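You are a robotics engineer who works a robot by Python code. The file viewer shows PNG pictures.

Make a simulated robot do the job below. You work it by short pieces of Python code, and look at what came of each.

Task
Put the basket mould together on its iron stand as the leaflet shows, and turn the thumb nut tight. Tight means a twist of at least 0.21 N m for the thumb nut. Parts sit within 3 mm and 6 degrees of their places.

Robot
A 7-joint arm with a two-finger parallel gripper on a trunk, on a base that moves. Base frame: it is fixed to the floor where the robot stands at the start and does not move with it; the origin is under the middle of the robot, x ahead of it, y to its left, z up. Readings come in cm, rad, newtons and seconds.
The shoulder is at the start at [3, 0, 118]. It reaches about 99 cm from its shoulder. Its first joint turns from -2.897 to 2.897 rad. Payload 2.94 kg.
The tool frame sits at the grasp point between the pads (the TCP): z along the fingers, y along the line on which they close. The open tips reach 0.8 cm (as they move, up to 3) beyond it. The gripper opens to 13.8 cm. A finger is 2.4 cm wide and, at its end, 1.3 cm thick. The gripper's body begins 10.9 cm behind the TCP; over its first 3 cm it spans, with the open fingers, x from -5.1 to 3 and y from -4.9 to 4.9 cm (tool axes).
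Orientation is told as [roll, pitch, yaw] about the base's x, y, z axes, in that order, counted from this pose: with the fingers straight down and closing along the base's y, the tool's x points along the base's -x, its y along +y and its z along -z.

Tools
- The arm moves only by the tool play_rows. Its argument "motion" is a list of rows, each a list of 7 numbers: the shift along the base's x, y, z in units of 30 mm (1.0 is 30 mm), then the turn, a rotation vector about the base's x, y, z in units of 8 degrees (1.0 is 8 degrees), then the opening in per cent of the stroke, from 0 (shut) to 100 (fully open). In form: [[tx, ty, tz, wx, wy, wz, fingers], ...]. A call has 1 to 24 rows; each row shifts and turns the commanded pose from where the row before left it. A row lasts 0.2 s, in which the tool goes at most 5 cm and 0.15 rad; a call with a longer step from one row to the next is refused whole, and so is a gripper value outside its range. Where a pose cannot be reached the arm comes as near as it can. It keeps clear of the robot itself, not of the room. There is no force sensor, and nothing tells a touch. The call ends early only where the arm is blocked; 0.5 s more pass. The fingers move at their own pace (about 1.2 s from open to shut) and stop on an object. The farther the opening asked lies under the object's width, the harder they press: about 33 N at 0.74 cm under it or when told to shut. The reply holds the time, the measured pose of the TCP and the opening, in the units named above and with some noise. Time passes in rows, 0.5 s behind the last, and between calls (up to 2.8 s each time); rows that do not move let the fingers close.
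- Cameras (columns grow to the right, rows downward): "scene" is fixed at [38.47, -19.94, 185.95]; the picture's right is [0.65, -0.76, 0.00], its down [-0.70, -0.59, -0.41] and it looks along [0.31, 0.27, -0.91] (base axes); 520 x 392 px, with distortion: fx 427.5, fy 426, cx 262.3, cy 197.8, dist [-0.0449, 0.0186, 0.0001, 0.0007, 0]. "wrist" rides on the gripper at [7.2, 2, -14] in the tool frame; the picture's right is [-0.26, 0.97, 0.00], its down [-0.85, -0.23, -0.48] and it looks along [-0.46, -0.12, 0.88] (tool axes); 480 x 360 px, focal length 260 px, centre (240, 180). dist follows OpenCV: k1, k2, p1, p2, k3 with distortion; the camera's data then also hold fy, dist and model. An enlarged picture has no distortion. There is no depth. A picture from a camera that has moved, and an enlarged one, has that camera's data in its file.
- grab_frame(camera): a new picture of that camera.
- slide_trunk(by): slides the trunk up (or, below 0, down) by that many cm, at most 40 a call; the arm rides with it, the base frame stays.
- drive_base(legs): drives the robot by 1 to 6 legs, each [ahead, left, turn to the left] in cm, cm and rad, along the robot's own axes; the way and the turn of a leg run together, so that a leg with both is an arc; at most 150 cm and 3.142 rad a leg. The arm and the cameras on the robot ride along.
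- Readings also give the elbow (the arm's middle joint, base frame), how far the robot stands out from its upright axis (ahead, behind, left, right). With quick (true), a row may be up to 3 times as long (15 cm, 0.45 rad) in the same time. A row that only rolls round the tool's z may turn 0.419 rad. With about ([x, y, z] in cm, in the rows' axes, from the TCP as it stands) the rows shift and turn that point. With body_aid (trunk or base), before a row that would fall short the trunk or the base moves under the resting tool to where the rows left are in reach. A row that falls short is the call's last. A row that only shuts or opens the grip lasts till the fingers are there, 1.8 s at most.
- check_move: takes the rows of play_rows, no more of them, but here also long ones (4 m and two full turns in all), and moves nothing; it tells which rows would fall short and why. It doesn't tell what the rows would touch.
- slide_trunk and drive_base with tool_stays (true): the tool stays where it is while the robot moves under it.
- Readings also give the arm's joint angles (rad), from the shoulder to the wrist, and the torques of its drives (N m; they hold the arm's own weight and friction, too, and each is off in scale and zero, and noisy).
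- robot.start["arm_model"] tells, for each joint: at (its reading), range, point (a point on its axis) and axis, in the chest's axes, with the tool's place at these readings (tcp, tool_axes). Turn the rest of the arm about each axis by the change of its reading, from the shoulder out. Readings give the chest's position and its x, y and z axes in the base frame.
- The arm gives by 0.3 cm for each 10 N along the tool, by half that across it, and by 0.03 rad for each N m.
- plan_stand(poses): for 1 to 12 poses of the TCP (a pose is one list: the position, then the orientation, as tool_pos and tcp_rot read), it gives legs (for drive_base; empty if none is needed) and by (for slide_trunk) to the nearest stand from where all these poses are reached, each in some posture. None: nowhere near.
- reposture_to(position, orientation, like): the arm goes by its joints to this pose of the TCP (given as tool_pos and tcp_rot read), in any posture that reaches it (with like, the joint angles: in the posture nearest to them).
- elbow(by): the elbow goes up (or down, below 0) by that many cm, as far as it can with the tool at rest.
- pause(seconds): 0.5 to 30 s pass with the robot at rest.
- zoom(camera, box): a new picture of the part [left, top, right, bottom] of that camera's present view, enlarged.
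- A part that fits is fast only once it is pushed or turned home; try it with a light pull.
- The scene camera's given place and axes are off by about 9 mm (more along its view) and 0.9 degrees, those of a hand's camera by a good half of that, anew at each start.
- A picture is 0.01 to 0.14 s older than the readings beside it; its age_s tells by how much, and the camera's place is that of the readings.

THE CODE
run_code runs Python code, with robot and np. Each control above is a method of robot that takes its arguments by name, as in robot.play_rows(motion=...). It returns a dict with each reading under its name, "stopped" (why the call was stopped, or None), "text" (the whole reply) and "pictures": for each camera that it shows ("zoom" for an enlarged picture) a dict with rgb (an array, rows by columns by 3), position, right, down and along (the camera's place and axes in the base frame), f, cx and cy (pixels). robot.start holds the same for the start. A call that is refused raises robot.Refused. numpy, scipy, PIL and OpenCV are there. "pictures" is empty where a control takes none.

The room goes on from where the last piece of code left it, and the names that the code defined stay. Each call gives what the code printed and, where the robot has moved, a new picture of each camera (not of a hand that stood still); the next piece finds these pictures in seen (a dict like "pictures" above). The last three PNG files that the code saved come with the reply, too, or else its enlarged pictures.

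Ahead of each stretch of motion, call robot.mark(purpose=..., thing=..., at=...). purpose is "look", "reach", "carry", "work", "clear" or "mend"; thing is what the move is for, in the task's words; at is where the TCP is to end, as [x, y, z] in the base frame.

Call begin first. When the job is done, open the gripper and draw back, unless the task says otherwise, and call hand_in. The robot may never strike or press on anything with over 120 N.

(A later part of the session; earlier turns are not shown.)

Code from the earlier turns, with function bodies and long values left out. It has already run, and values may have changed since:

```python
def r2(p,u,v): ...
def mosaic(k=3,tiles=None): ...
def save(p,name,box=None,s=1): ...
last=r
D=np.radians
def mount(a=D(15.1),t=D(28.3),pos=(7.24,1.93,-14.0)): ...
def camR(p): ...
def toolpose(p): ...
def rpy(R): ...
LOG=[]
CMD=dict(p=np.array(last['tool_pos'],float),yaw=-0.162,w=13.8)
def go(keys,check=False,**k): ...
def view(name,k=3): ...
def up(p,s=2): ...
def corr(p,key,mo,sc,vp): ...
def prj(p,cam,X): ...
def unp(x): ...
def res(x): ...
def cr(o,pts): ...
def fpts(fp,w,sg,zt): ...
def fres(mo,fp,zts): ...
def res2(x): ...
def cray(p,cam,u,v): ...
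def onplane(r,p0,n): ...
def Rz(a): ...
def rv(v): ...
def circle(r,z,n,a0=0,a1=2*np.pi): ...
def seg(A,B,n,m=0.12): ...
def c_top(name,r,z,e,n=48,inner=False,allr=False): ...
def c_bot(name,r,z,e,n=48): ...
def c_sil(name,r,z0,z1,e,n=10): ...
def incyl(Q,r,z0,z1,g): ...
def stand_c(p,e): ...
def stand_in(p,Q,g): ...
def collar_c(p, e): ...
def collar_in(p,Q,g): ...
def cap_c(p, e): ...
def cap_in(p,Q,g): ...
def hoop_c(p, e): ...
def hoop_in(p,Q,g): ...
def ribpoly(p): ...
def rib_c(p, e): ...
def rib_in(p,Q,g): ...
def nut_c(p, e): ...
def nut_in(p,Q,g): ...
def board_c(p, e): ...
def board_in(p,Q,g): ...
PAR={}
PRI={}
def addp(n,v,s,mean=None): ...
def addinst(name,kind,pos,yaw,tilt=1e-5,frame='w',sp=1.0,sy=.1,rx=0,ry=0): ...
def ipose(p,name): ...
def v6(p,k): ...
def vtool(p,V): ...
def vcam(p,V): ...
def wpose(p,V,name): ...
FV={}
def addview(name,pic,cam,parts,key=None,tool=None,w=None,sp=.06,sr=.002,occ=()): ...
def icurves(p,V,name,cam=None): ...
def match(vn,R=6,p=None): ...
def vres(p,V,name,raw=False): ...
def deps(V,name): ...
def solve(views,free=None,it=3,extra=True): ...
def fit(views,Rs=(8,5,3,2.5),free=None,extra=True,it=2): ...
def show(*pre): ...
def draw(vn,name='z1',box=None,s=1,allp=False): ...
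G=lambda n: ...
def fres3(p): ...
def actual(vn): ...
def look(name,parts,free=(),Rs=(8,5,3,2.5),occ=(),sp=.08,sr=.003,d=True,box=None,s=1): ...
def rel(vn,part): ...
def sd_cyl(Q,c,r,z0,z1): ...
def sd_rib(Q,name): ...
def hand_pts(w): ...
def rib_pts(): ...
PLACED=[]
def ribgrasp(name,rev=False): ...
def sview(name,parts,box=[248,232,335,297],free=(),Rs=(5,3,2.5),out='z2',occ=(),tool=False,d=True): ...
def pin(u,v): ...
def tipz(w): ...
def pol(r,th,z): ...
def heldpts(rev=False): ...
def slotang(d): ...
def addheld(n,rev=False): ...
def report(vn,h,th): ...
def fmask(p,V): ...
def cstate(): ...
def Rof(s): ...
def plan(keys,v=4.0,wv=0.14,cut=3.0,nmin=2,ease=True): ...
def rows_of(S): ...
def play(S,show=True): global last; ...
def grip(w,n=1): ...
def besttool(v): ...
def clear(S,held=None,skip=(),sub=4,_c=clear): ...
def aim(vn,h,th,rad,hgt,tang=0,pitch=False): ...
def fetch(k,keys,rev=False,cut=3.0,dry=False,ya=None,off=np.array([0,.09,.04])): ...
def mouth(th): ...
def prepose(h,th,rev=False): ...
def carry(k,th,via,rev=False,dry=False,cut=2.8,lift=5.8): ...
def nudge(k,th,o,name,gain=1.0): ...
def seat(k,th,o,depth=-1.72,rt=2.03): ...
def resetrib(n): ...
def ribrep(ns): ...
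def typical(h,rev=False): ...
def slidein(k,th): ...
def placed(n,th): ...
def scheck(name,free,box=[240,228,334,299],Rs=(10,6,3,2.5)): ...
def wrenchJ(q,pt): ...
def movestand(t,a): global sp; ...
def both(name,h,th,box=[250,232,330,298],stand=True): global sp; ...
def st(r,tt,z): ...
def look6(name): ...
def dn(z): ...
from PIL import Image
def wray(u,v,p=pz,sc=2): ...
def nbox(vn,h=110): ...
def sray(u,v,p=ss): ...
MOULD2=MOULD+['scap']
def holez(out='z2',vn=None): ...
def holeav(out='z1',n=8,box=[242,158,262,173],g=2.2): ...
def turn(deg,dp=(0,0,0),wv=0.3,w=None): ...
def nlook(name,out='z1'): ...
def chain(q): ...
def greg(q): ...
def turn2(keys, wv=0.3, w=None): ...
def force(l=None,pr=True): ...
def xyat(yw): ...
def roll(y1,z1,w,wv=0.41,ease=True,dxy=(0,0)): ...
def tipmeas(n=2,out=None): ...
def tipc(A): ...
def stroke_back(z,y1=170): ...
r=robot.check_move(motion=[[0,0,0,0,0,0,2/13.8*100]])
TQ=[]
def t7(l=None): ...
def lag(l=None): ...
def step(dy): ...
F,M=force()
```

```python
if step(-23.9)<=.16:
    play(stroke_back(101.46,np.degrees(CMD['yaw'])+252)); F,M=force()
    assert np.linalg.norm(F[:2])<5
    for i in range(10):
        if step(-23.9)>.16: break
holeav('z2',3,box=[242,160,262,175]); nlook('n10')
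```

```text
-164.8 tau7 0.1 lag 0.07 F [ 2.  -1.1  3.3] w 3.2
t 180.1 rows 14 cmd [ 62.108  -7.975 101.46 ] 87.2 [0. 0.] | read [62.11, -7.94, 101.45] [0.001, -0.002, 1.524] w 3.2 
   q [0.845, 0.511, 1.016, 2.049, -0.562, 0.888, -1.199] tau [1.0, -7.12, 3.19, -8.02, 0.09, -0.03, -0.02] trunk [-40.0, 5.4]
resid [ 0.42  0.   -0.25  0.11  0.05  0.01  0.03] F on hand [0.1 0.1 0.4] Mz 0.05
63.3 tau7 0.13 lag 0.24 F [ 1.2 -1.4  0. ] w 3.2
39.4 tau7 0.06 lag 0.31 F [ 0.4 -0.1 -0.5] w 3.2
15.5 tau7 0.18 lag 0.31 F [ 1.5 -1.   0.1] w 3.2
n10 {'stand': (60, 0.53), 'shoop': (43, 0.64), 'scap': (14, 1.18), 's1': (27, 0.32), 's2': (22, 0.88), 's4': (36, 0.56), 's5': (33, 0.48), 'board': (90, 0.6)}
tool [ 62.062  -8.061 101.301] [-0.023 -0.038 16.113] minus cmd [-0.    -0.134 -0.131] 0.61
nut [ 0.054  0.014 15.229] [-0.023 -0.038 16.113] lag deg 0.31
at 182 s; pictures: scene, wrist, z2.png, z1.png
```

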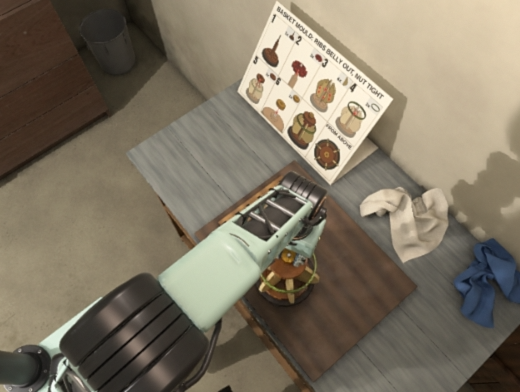

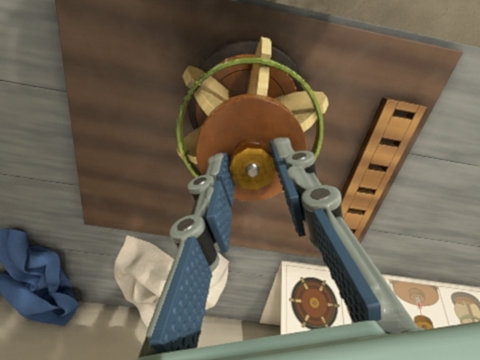

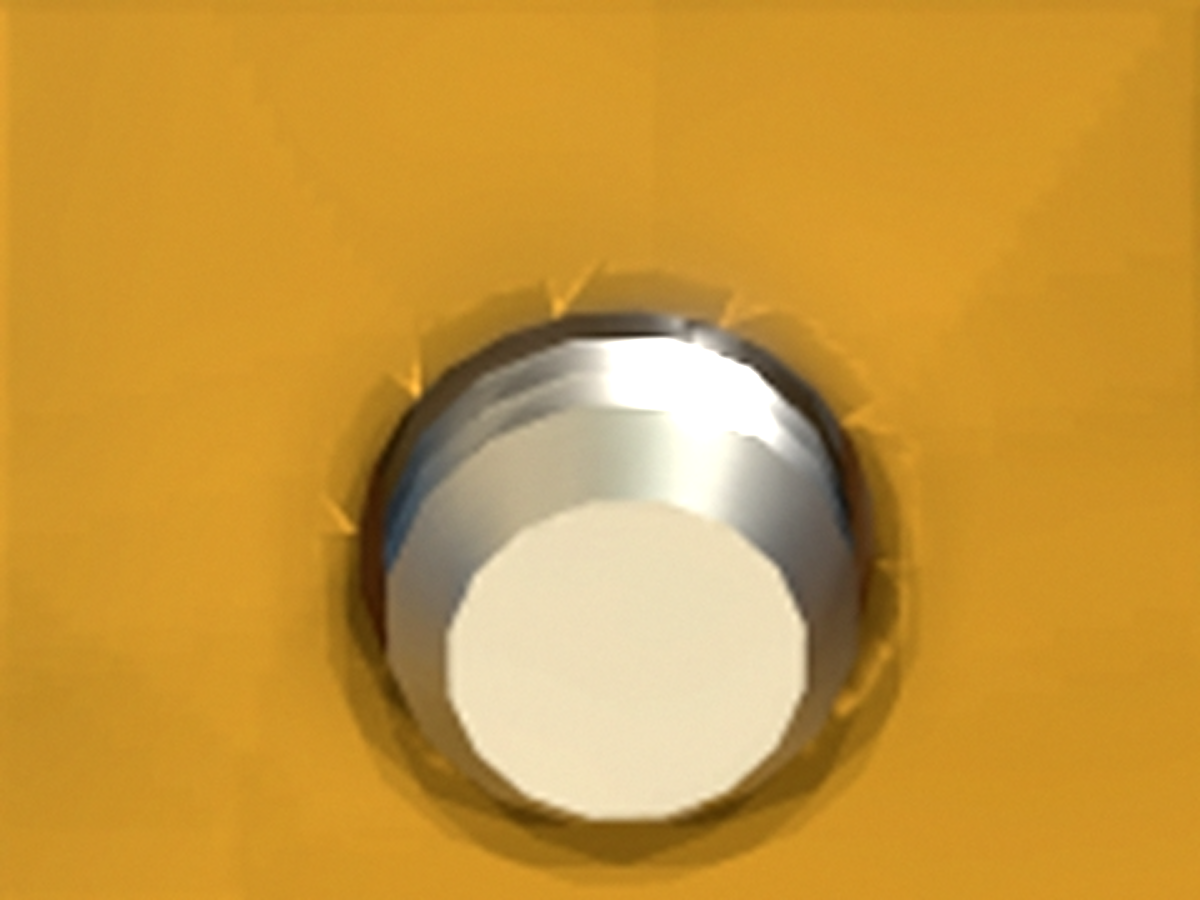

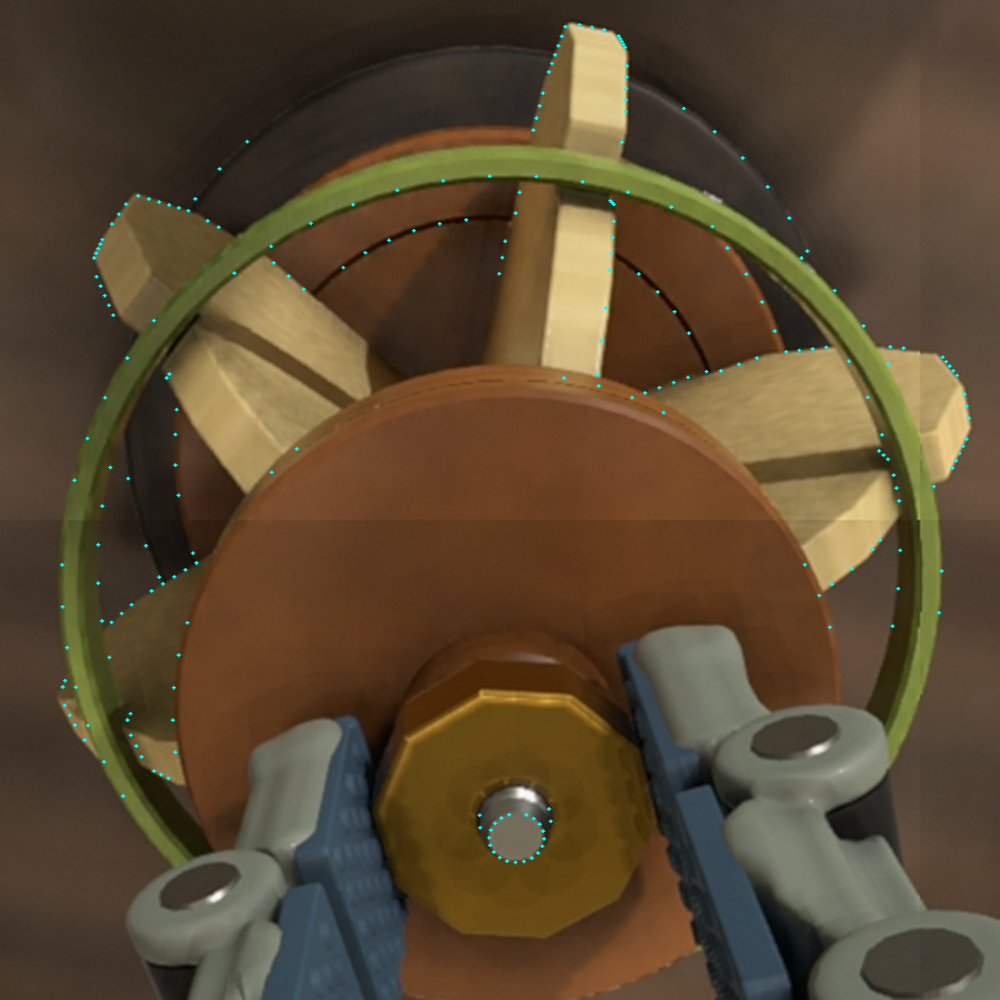

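```python
for i in range(3):
    if step(-20)>.27: break
nlook('n11')
```

```text
-4.5 tau7 0.38 lag 0.43 F [ 1.6 -1.8  0.8] w 3.2
n11 {'stand': (59, 0.54), 'shoop': (49, 0.7), 'scap': (15, 1.39), 's1': (34, 0.84), 's2': (1, 0.49), 's4': (36, 0.19), 's5': (33, 0.64), 's6': (5, 0.14), 'board': (84, 1.27)}
tool [ 62.05   -8.065 101.307] [-0.126 -0.118 -3.548] minus cmd [-0.013 -0.153 -0.117] 0.95
nut [ 0.049 -0.004 15.235] [-0.126 -0.118 -3.548] lag deg 0.43
at 183 s; pictures: scene, wrist, z1.png
```

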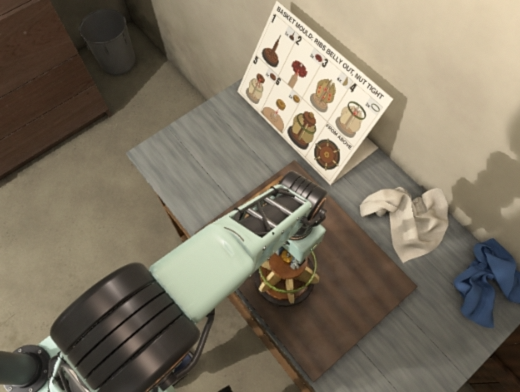

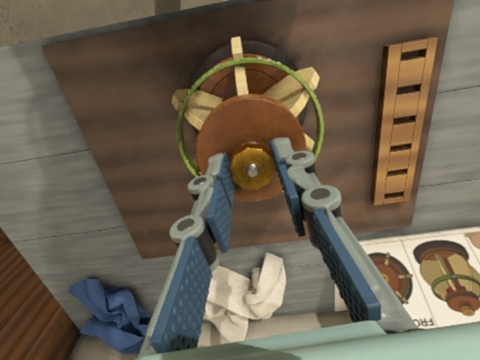

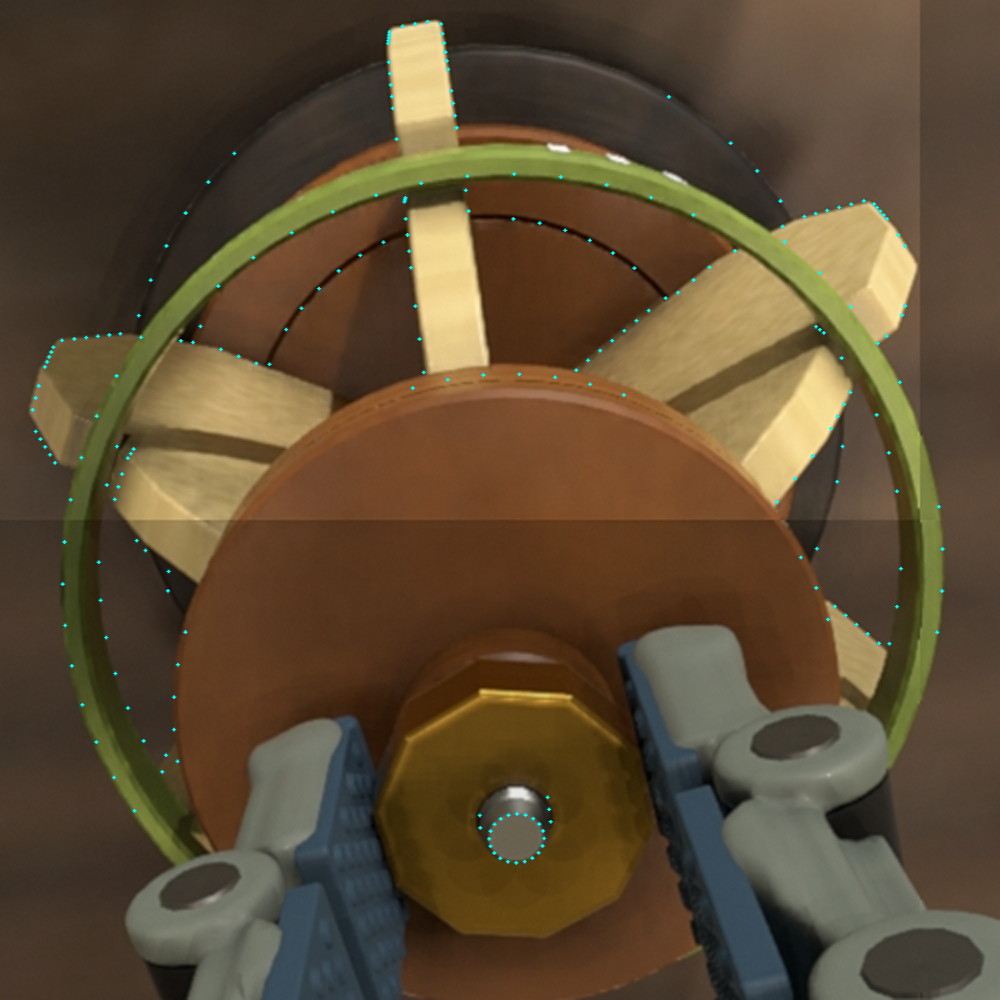

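```python
def hold(n=4):
    global last
    T=[];L=[]
    for i in range(n):
        r=robot.pause(seconds=0.5); last=r; T.append(r['joint torques'][6]+.05); L.append((np.degrees(r['tcp_rot'][2]-CMD['yaw'])+180)%360-180)
    print('tau7',np.round(T,2),round(np.mean(T),3),'lag',np.round(L,2)); return np.mean(T)
hold(4)
for vn in ['n6','n9','n10','n11']:
    keep={k:PAR[k] for k in PAR if k.startswith('T'+vn+'.')}; parts=FV[vn]['parts']
    out=[]
    for pp in (['board'],['stand']+PLACED):
        FV[vn]['parts']=pp; fit([vn],Rs=(5,3,2.5),free=['T'+vn+'.'],extra=False); out.append(actual(vn)[1][2])
    FV[vn]['parts']=parts; PAR.update(keep); print(vn,'mould turned by',round(out[0]-out[1],2))
fr=[l['tau'][6] for l in LOG if len(l['cmd'])>4][:70]; print('free zero',np.mean(fr),np.std(fr))
```

```text
tau7 [0.27 0.13 0.17 0.12] 0.173 lag [0.09 0.09 0.03 0.03]
n6 {'board': (99, 0.13)}
n6 {'stand': (63, 0.67), 's1': (35, 0.63), 's2': (26, 1.07), 's4': (39, 0.44), 's5': (32, 0.36)}
n6 mould turned by -0.11
n9 {'board': (44, 0.09)}
n9 {'stand': (76, 0.61), 's2': (29, 0.78), 's3': (42, 0.48), 's5': (35, 0.39), 's6': (40, 0.2)}
n9 mould turned by 0.11
n10 {'board': (96, 0.11)}
n10 {'stand': (69, 0.88), 's1': (24, 0.49), 's2': (33, 0.6), 's3': (2, 1.93), 's4': (38, 0.54), 's5': (37, 0.44)}
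n10 mould turned by -0.39
n11 {'board': (99, 0.11)}
n11 {'stand': (64, 0.53), 's1': (35, 0.7), 's2': (6, 0.81), 's4': (39, 0.25), 's5': (37, 0.55), 's6': (8, 0.26)}
n11 mould turned by -0.6
free zero -0.04928571428571428 0.05423023480814866
at 185 s; pictures: scene, wrist
```

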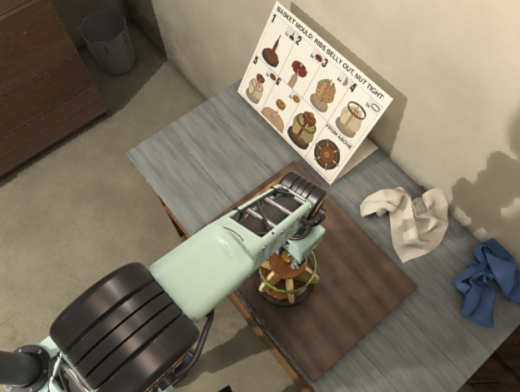

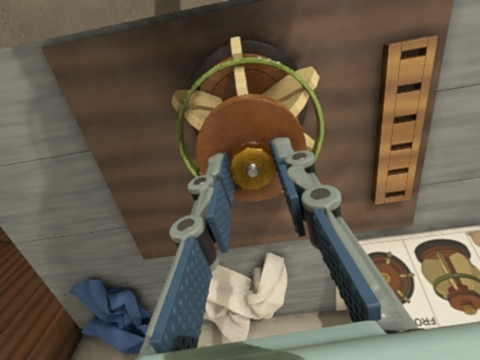

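```python
step(-10)
nlook('n12')
def mturn(vn):
    keep={k:PAR[k] for k in PAR if k.startswith('T'+vn+'.')}; parts=FV[vn]['parts']; out=[]
    for pp in (['board'],['stand']+PLACED):
        FV[vn]['parts']=pp; fit([vn],Rs=(8,5,3,2.5),free=['T'+vn+'.'],extra=False); out.append(actual(vn)[1][2])
    FV[vn]['parts']=parts; PAR.update(keep); print(vn,'mould turned by',round(out[0]-out[1],2))
mturn('n12'); print(LOG[-1])
```

```text
-14.5 tau7 0.42 lag 0.69 F [ 0.7 -0.5 -0.6] w 3.2
n12 {'stand': (60, 0.61), 'shoop': (50, 0.5), 'scap': (15, 1.41), 's1': (22, 0.39), 's4': (26, 0.56), 's5': (33, 0.7), 's6': (6, 0.29), 'board': (73, 1.22)}
tool [ 62.065  -8.037 101.239] [ -0.326  -0.187 -13.299] minus cmd [ 0.001 -0.132 -0.181] 1.2
nut [ 0.066  0.01  15.167] [ -0.326  -0.187 -13.299] lag deg 0.69
n12 {'board': (92, 0.16)}
n12 {'stand': (68, 0.94), 's1': (30, 0.6), 's3': (1, 1.02), 's4': (39, 0.3), 's5': (40, 0.4), 's6': (13, 0.58)}
n12 mould turned by -0.8
{'cmd': array([ 62.064,  -7.905, 101.42 ,  -0.253,   2.   ,   0.   ,   0.   ]), 'pos': [62.01, -7.95, 101.41], 'rot': [-0.001, 0.0, -0.241], 'q': [0.518, 0.365, 0.595, 2.054, -0.286, 0.801, 0.33], 'tau': [0.22, -7.17, 1.51, -8.53, 0.33, 0.21, 0.37], 'w': 3.2}
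at 185 s; pictures: scene, wrist, z1.png
```

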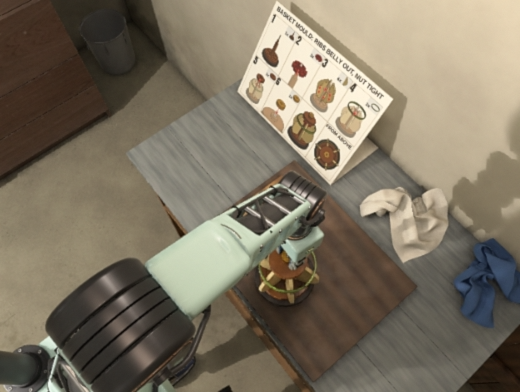

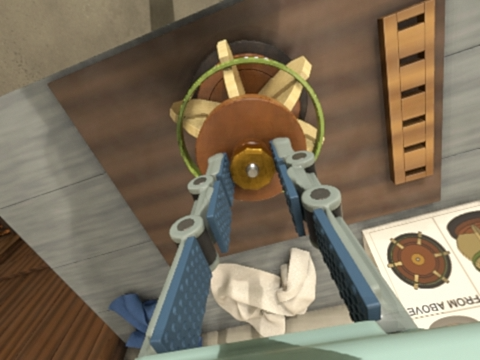

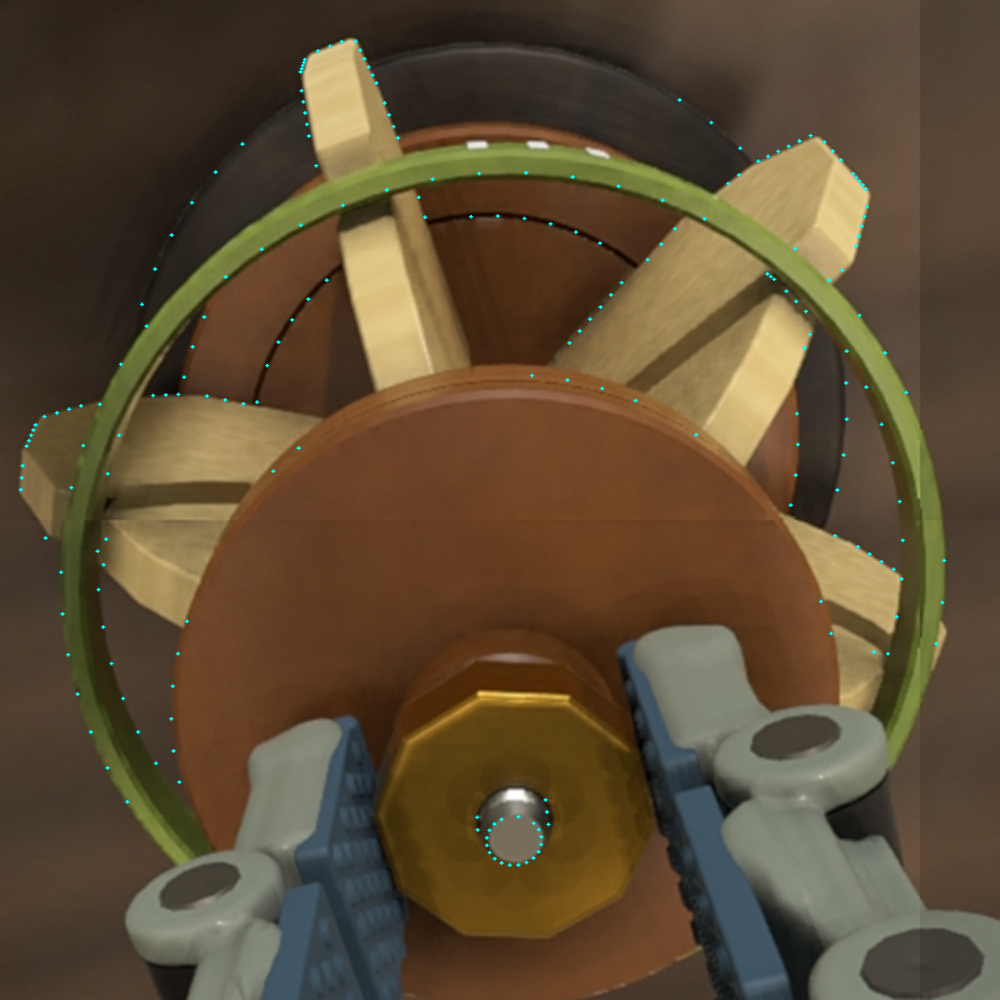

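```python
for k in 'xyz': PRI['scap.'+k]=(PAR['scap.'+k],.2)
PAR['scap.x']-=.08
vs_=['n9','n10','n12']
for vn in vs_: FV[vn]['parts']=['stand','shoop','scap']+PLACED
fit(vs_,Rs=(6,4,3,2.5),free=['scap.','shoop.']+['T'+v+'.' for v in vs_],extra=False); show('scap.','shoop.')
print(ipose(PAR,'scap')[0]-ipose(PAR,'stand')[0],ipose(PAR,'shoop')[0]-ipose(PAR,'stand')[0])
draw('n12','z1',[500,100,1000,600],2); draw('n9','z2',[500,100,1000,600],2)
```

```text
n9 {'stand': (64, 0.71), 'shoop': (46, 0.3), 'scap': (25, 0.31), 's2': (21, 0.67), 's3': (38, 0.4), 's5': (32, 0.51), 's6': (35, 0.2)}
n10 {'stand': (56, 0.75), 'shoop': (44, 0.38), 'scap': (34, 0.26), 's1': (27, 0.36), 's2': (23, 0.63), 's4': (35, 0.5), 's5': (33, 0.41)}
n12 {'stand': (63, 0.76), 'shoop': (50, 0.3), 'scap': (36, 0.14), 's1': (27, 0.5), 's4': (35, 0.33), 's5': (38, 0.39), 's6': (7, 0.24)}
scap. x=61.959(0.01) y=-8.071(0.01) z=97.116(0.02) a=1.207(2.47) rx=-0.039(0.38) ry=-0.116(0.21)
shoop. x=62.064(0.01) y=-8.047(0.01) z=93.170(0.02) rx=-0.090(0.23) ry=0.055(0.31)
[-0.076 -0.016 13.054] [0.029 0.009 9.109]
at 185 s; pictures: z1.png, z2.png
```

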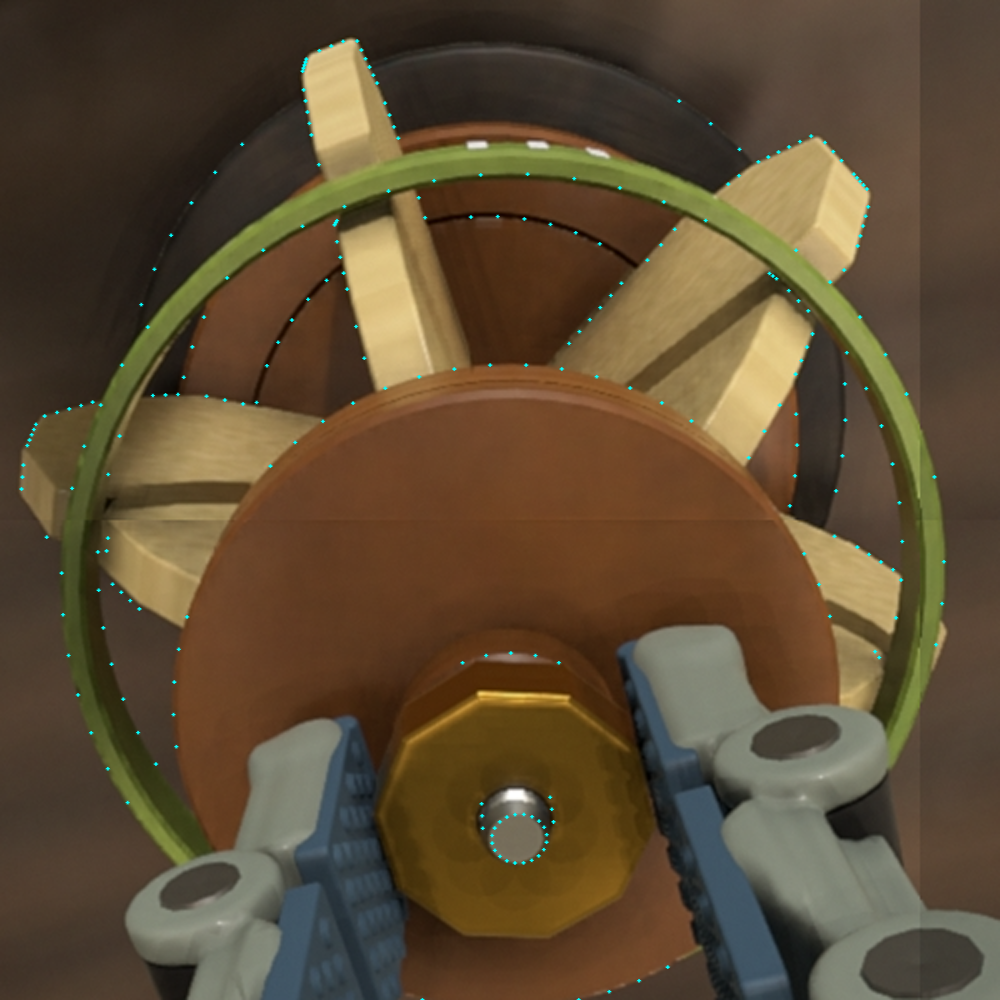

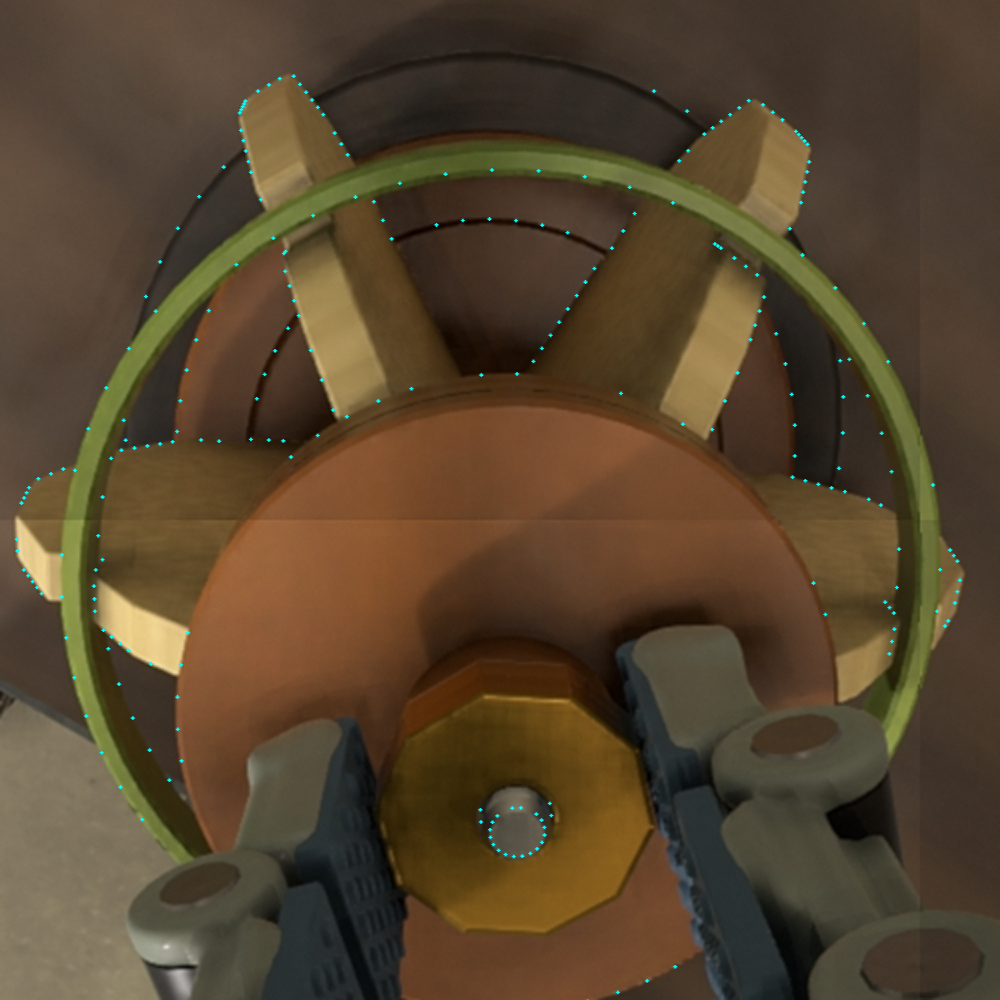

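```python
robot.mark(purpose='clear',thing='thumb nut',at=[58,9,113])
s=cstate(); s[4]=5.5; keep=dict(CMD); CMD.update(w=5.5); y=CMD['yaw']
S1=plan([([62.06,-7.9,109],y,9.0),([58,9,113],y,13.8)],cut=3.0); CMD.update(keep)
S=np.vstack([s,S1]); c=robot.check_move(motion=rows_of(S)); print(c['text']); assert 'every row is in reach' in c['text']
play(S)
PAR['snut.x'],PAR['snut.y'],PAR['snut.z']=62.02,-8.05,99.5; PAR['snut.a']=D(-13.3)
for k in 'xyza': PRI['snut.'+k]=(PAR['snut.'+k],.15)
look('fin',MOULD2+['snut'],['snut'])
print(rel('fin','snut'))
ps=robot.zoom(camera='scene',box=[243,230,335,310])['pictures']['zoom']
Image.fromarray(ps['rgb']).resize((1104,960),Image.LANCZOS).save('z2.png')
C,R=vcam(PAR,FV['fin']); q=R.T@(np.array([62.03,-8.05,91])-C); u,v=240+260*q[0]/q[2],180+260*q[1]/q[2]; print(u,v)
bx=[int(max(0,u-100)),int(max(0,v-90)),int(min(480,u+100)),int(min(360,v+90))]
pw=robot.zoom(camera='wrist',box=bx)['pictures']['zoom']
Image.fromarray(pw['rgb']).resize((pw['rgb'].shape[1]*5//2,pw['rgb'].shape[0]*5//2),Image.LANCZOS).save('z3.png')
```

```text
every row is in reach
t 188.1 rows 9 cmd [ 58.   9. 113.] -14.5 [0. 0.] | read [57.8, 9.08, 112.9] [0.002, 0.001, -0.251] w 13.75 
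   q [0.319, 0.075, 0.782, 2.007, -0.061, 1.08, 0.579] tau [1.02, -4.13, -0.03, -11.04, 0.07, -0.1, -0.12] trunk [-40.0, 5.4]
fin {'stand': (20, 0.32), 'scollar': (9, 0.74), 'shoop': (77, 0.53), 's1': (21, 0.51), 's3': (4, 0.06), 's4': (41, 0.25), 's5': (46, 0.54), 's6': (41, 0.27), 'scap': (35, 0.3), 'snut': (1, 0.13)}
snut. x=62.000(0.15) y=-8.134(0.09) z=99.546(0.13) a=-14.925(8.27) rx=-0.000(0.17) ry=-0.000(0.17)
tool [ 57.668   8.809 112.884] [  0.024  -0.138 -13.776] minus cmd [-0.332 -0.191 -0.116] 0.72
(array([-0.036, -0.078, 15.485]), array([ -0.   ,  -0.   , -14.925]))
166.27502942466418 181.60963465416316
at 188 s; pictures: scene, wrist, z1.png, z2.png, z3.png
```

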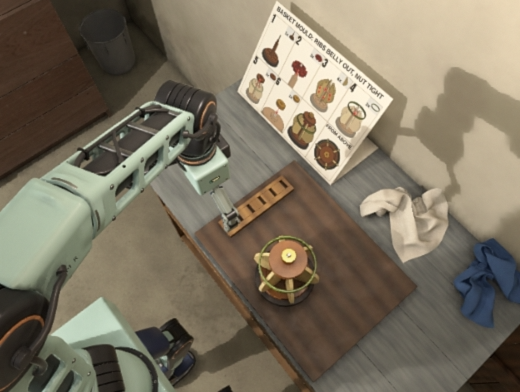

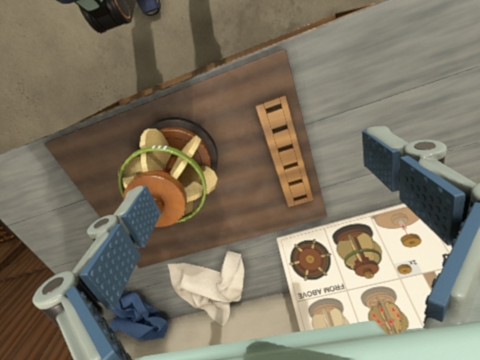

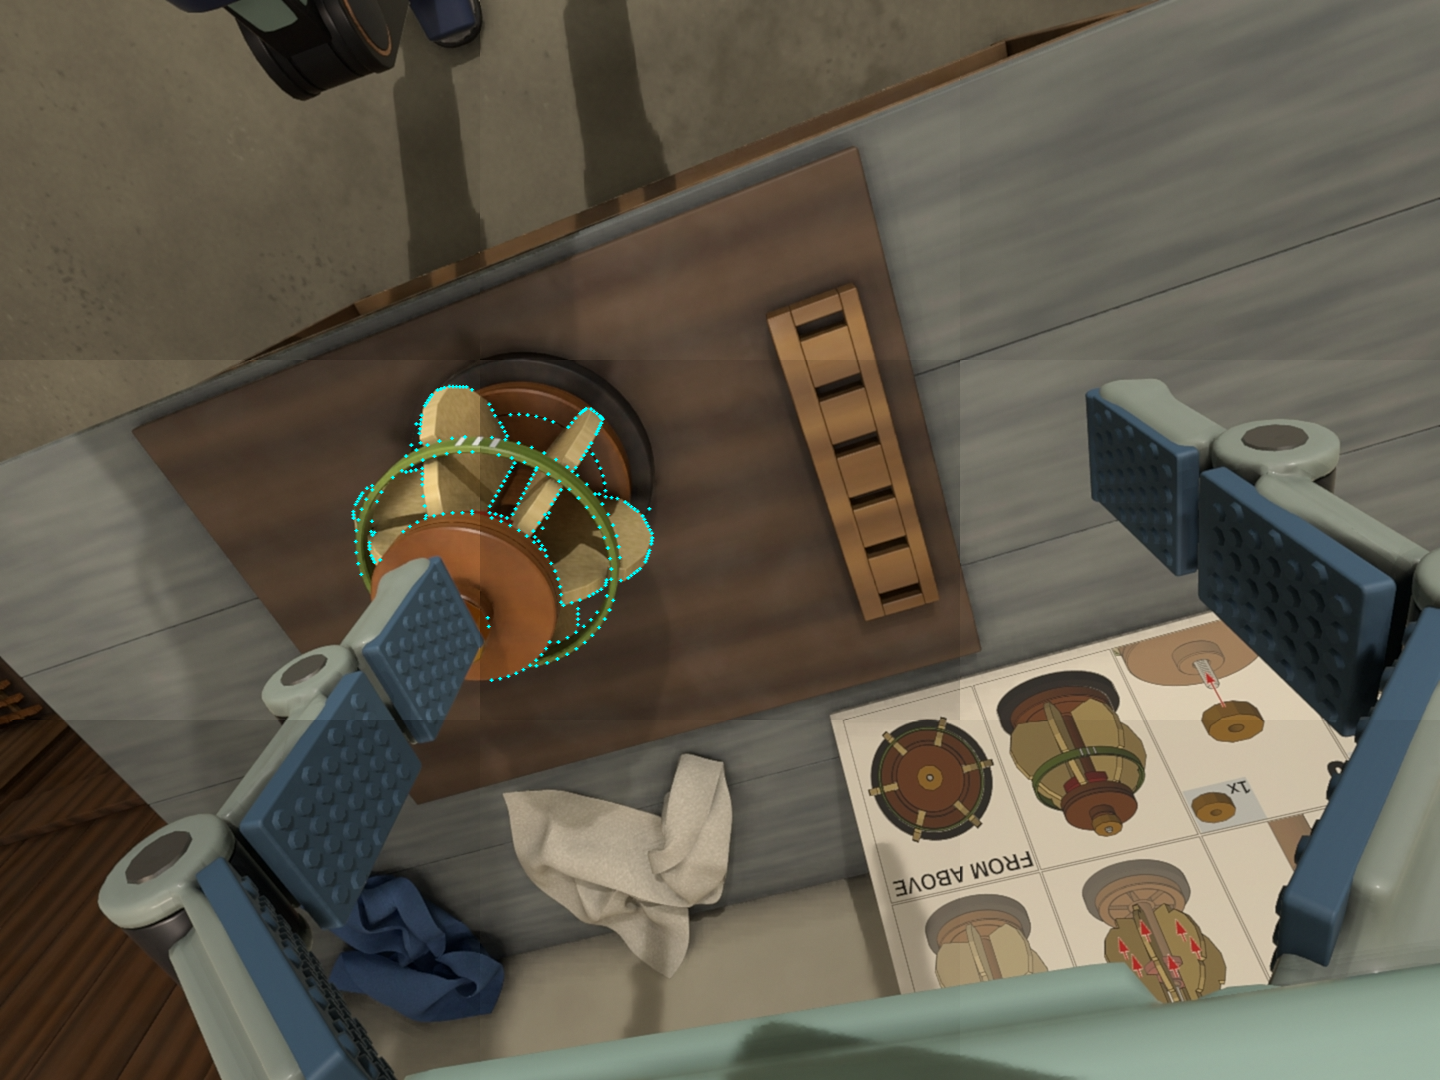

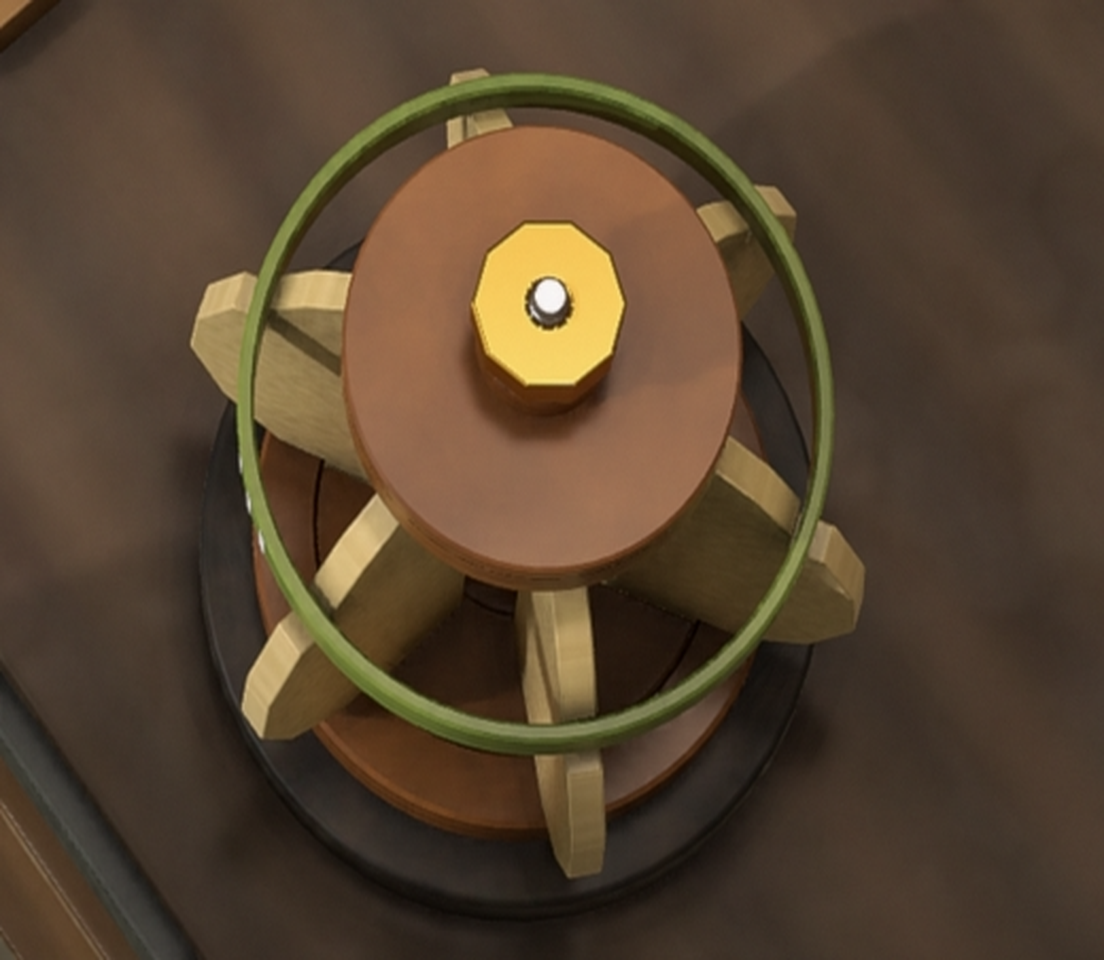

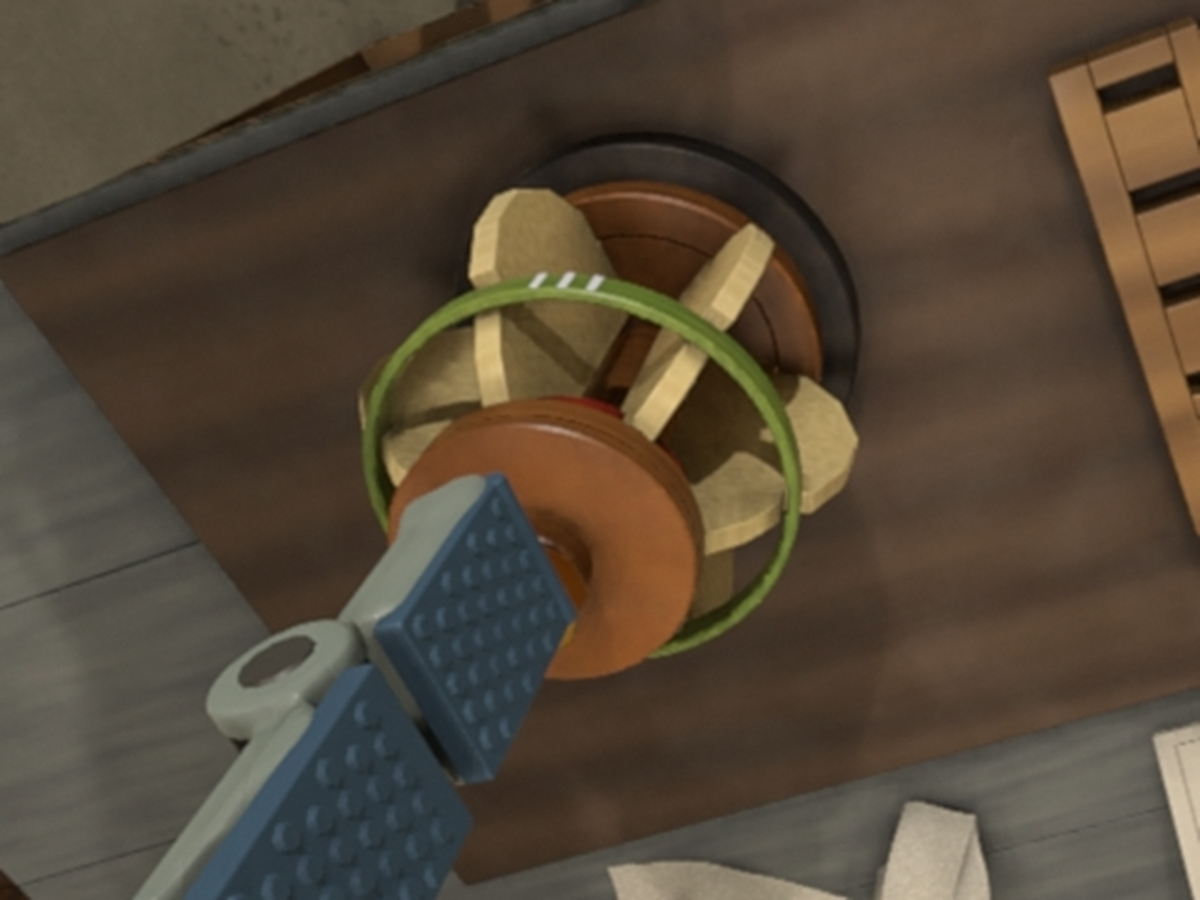

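```python
PAR['snut.x'],PAR['snut.y'],PAR['snut.z']=62.02,-8.05,99.53; PAR['snut.a']=D(-13.8)
for k in 'xyza': PRI['snut.'+k]=(PAR['snut.'+k],.15)
sview('Sfin',MOULD2+['snut'],box=[243,230,335,305],free=['snut','scap','shoop'],out='z1')
for n in ['scollar','shoop','scap','snut']: print(n,(ipose(PAR,n)[0]-ipose(PAR,'stand')[0]).round(2))
ribrep(PLACED)
a=robot.start['pictures']['scene']['rgb']; b=robot.grab_frame(camera='scene')['pictures']['scene']['rgb']
Image.fromarray(np.hstack([a,b])).resize((1560,588),Image.LANCZOS).save('z2.png')
```

```text
Sfin {'stand': (60, 0.49), 'shoop': (108, 0.21), 's1': (25, 1.26), 's2': (39, 1.6), 's3': (24, 1.1), 's4': (29, 1.53), 's5': (39, 1.78), 's6': (14, 1.08), 'scap': (53, 0.34), 'snut': (41, 0.69)}
snut. x=62.020(0.04) y=-8.077(0.02) z=99.381(0.14) a=-14.984(1.76) rx=0.021(0.17) ry=-0.011(0.17)
scap. x=61.931(0.04) y=-8.059(0.03) z=97.190(0.15) a=-0.039(5.73) rx=-0.017(0.56) ry=0.012(0.56)
shoop. x=62.049(0.03) y=-8.038(0.02) z=93.274(0.13) rx=-0.131(0.47) ry=-0.329(0.45)
scollar [ 0.    0.   10.71]
shoop [0.01 0.02 9.21]
scap [-0.1  -0.   13.13]
snut [-0.01 -0.02 15.32]
  s1 top [ 1.798  0.075 12.524] foot [ 2.133 -0.062 -1.471] yaw err -0.82 lean -1.38
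  s2 top [ 1.998 -0.01  12.5  ] foot [ 1.998 -0.01  -1.5  ] yaw err 0.08 lean 0.0
  s3 top [ 1.988 -0.002 12.5  ] foot [ 1.988 -0.002 -1.5  ] yaw err 0.08 lean 0.0
  s4 top [ 1.948  0.014 12.496] foot [ 2.046 -0.024 -1.503] yaw err -0.37 lean -0.4
  s5 top [ 2.053  0.038 12.525] foot [ 2.13   0.025 -1.475] yaw err -0.67 lean -0.31
  s6 top [ 1.965  0.009 12.5  ] foot [ 1.916  0.024 -1.5  ] yaw err -0.17 lean 0.2
at 188 s; pictures: z1.png, z2.png
```

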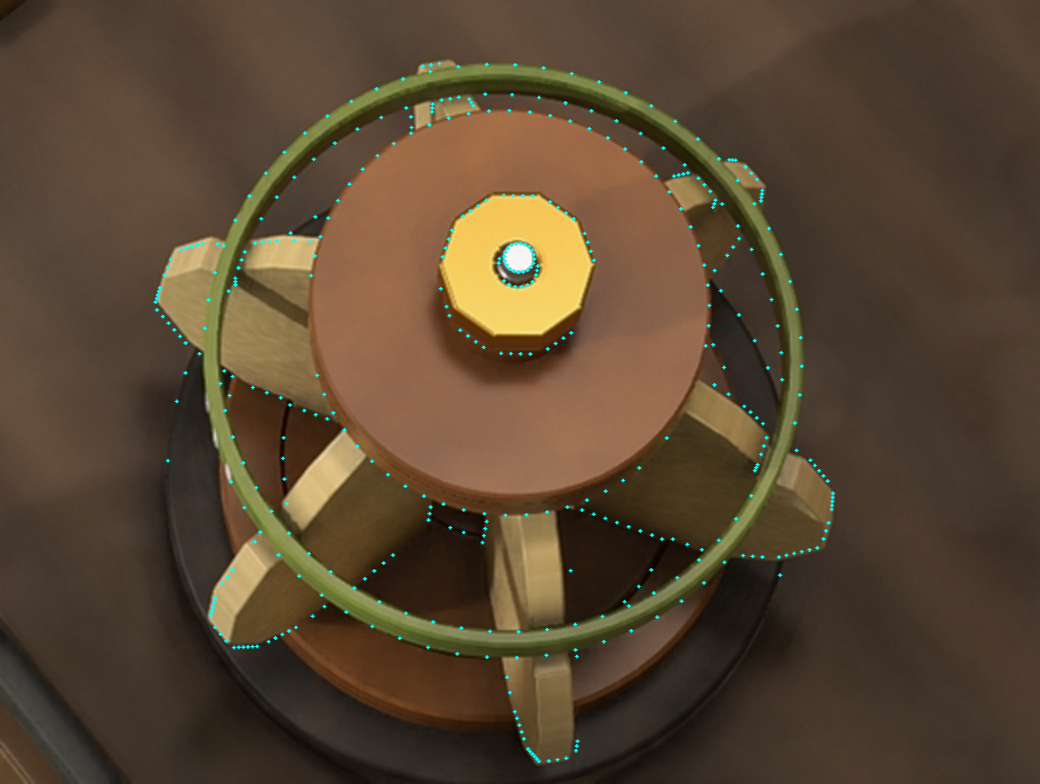

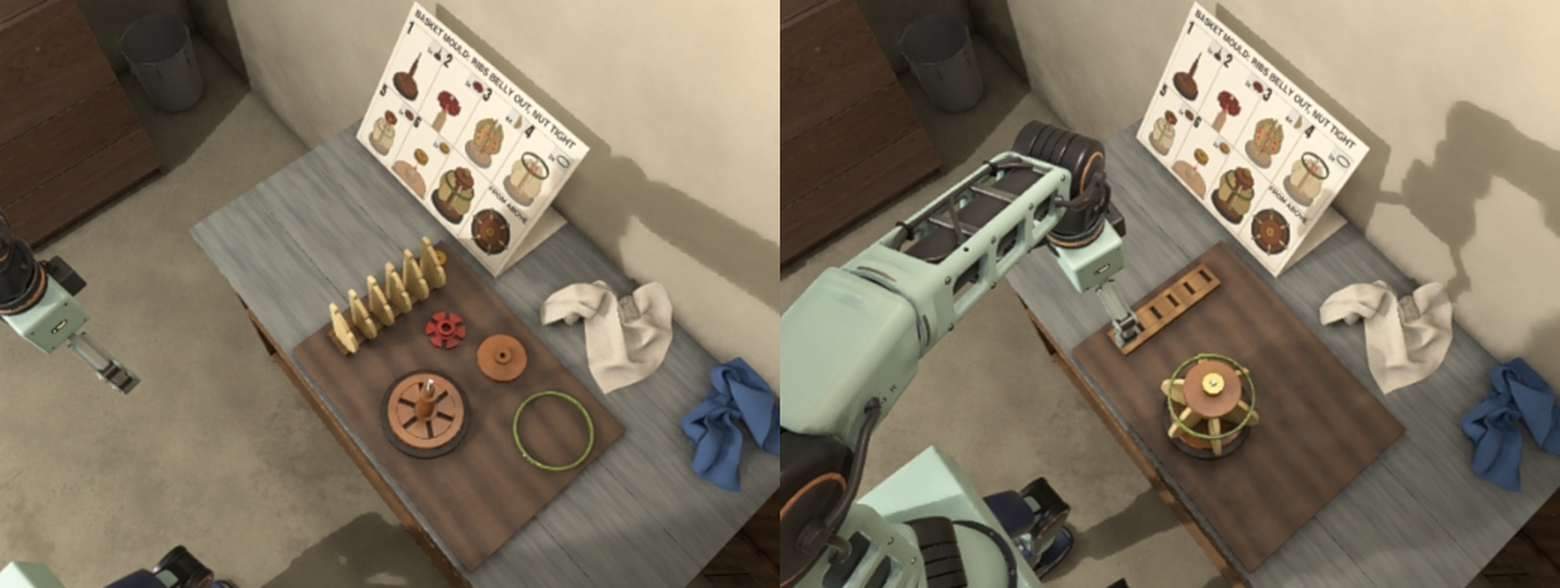

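Request:
hand_in()

```text
Handed in.
```

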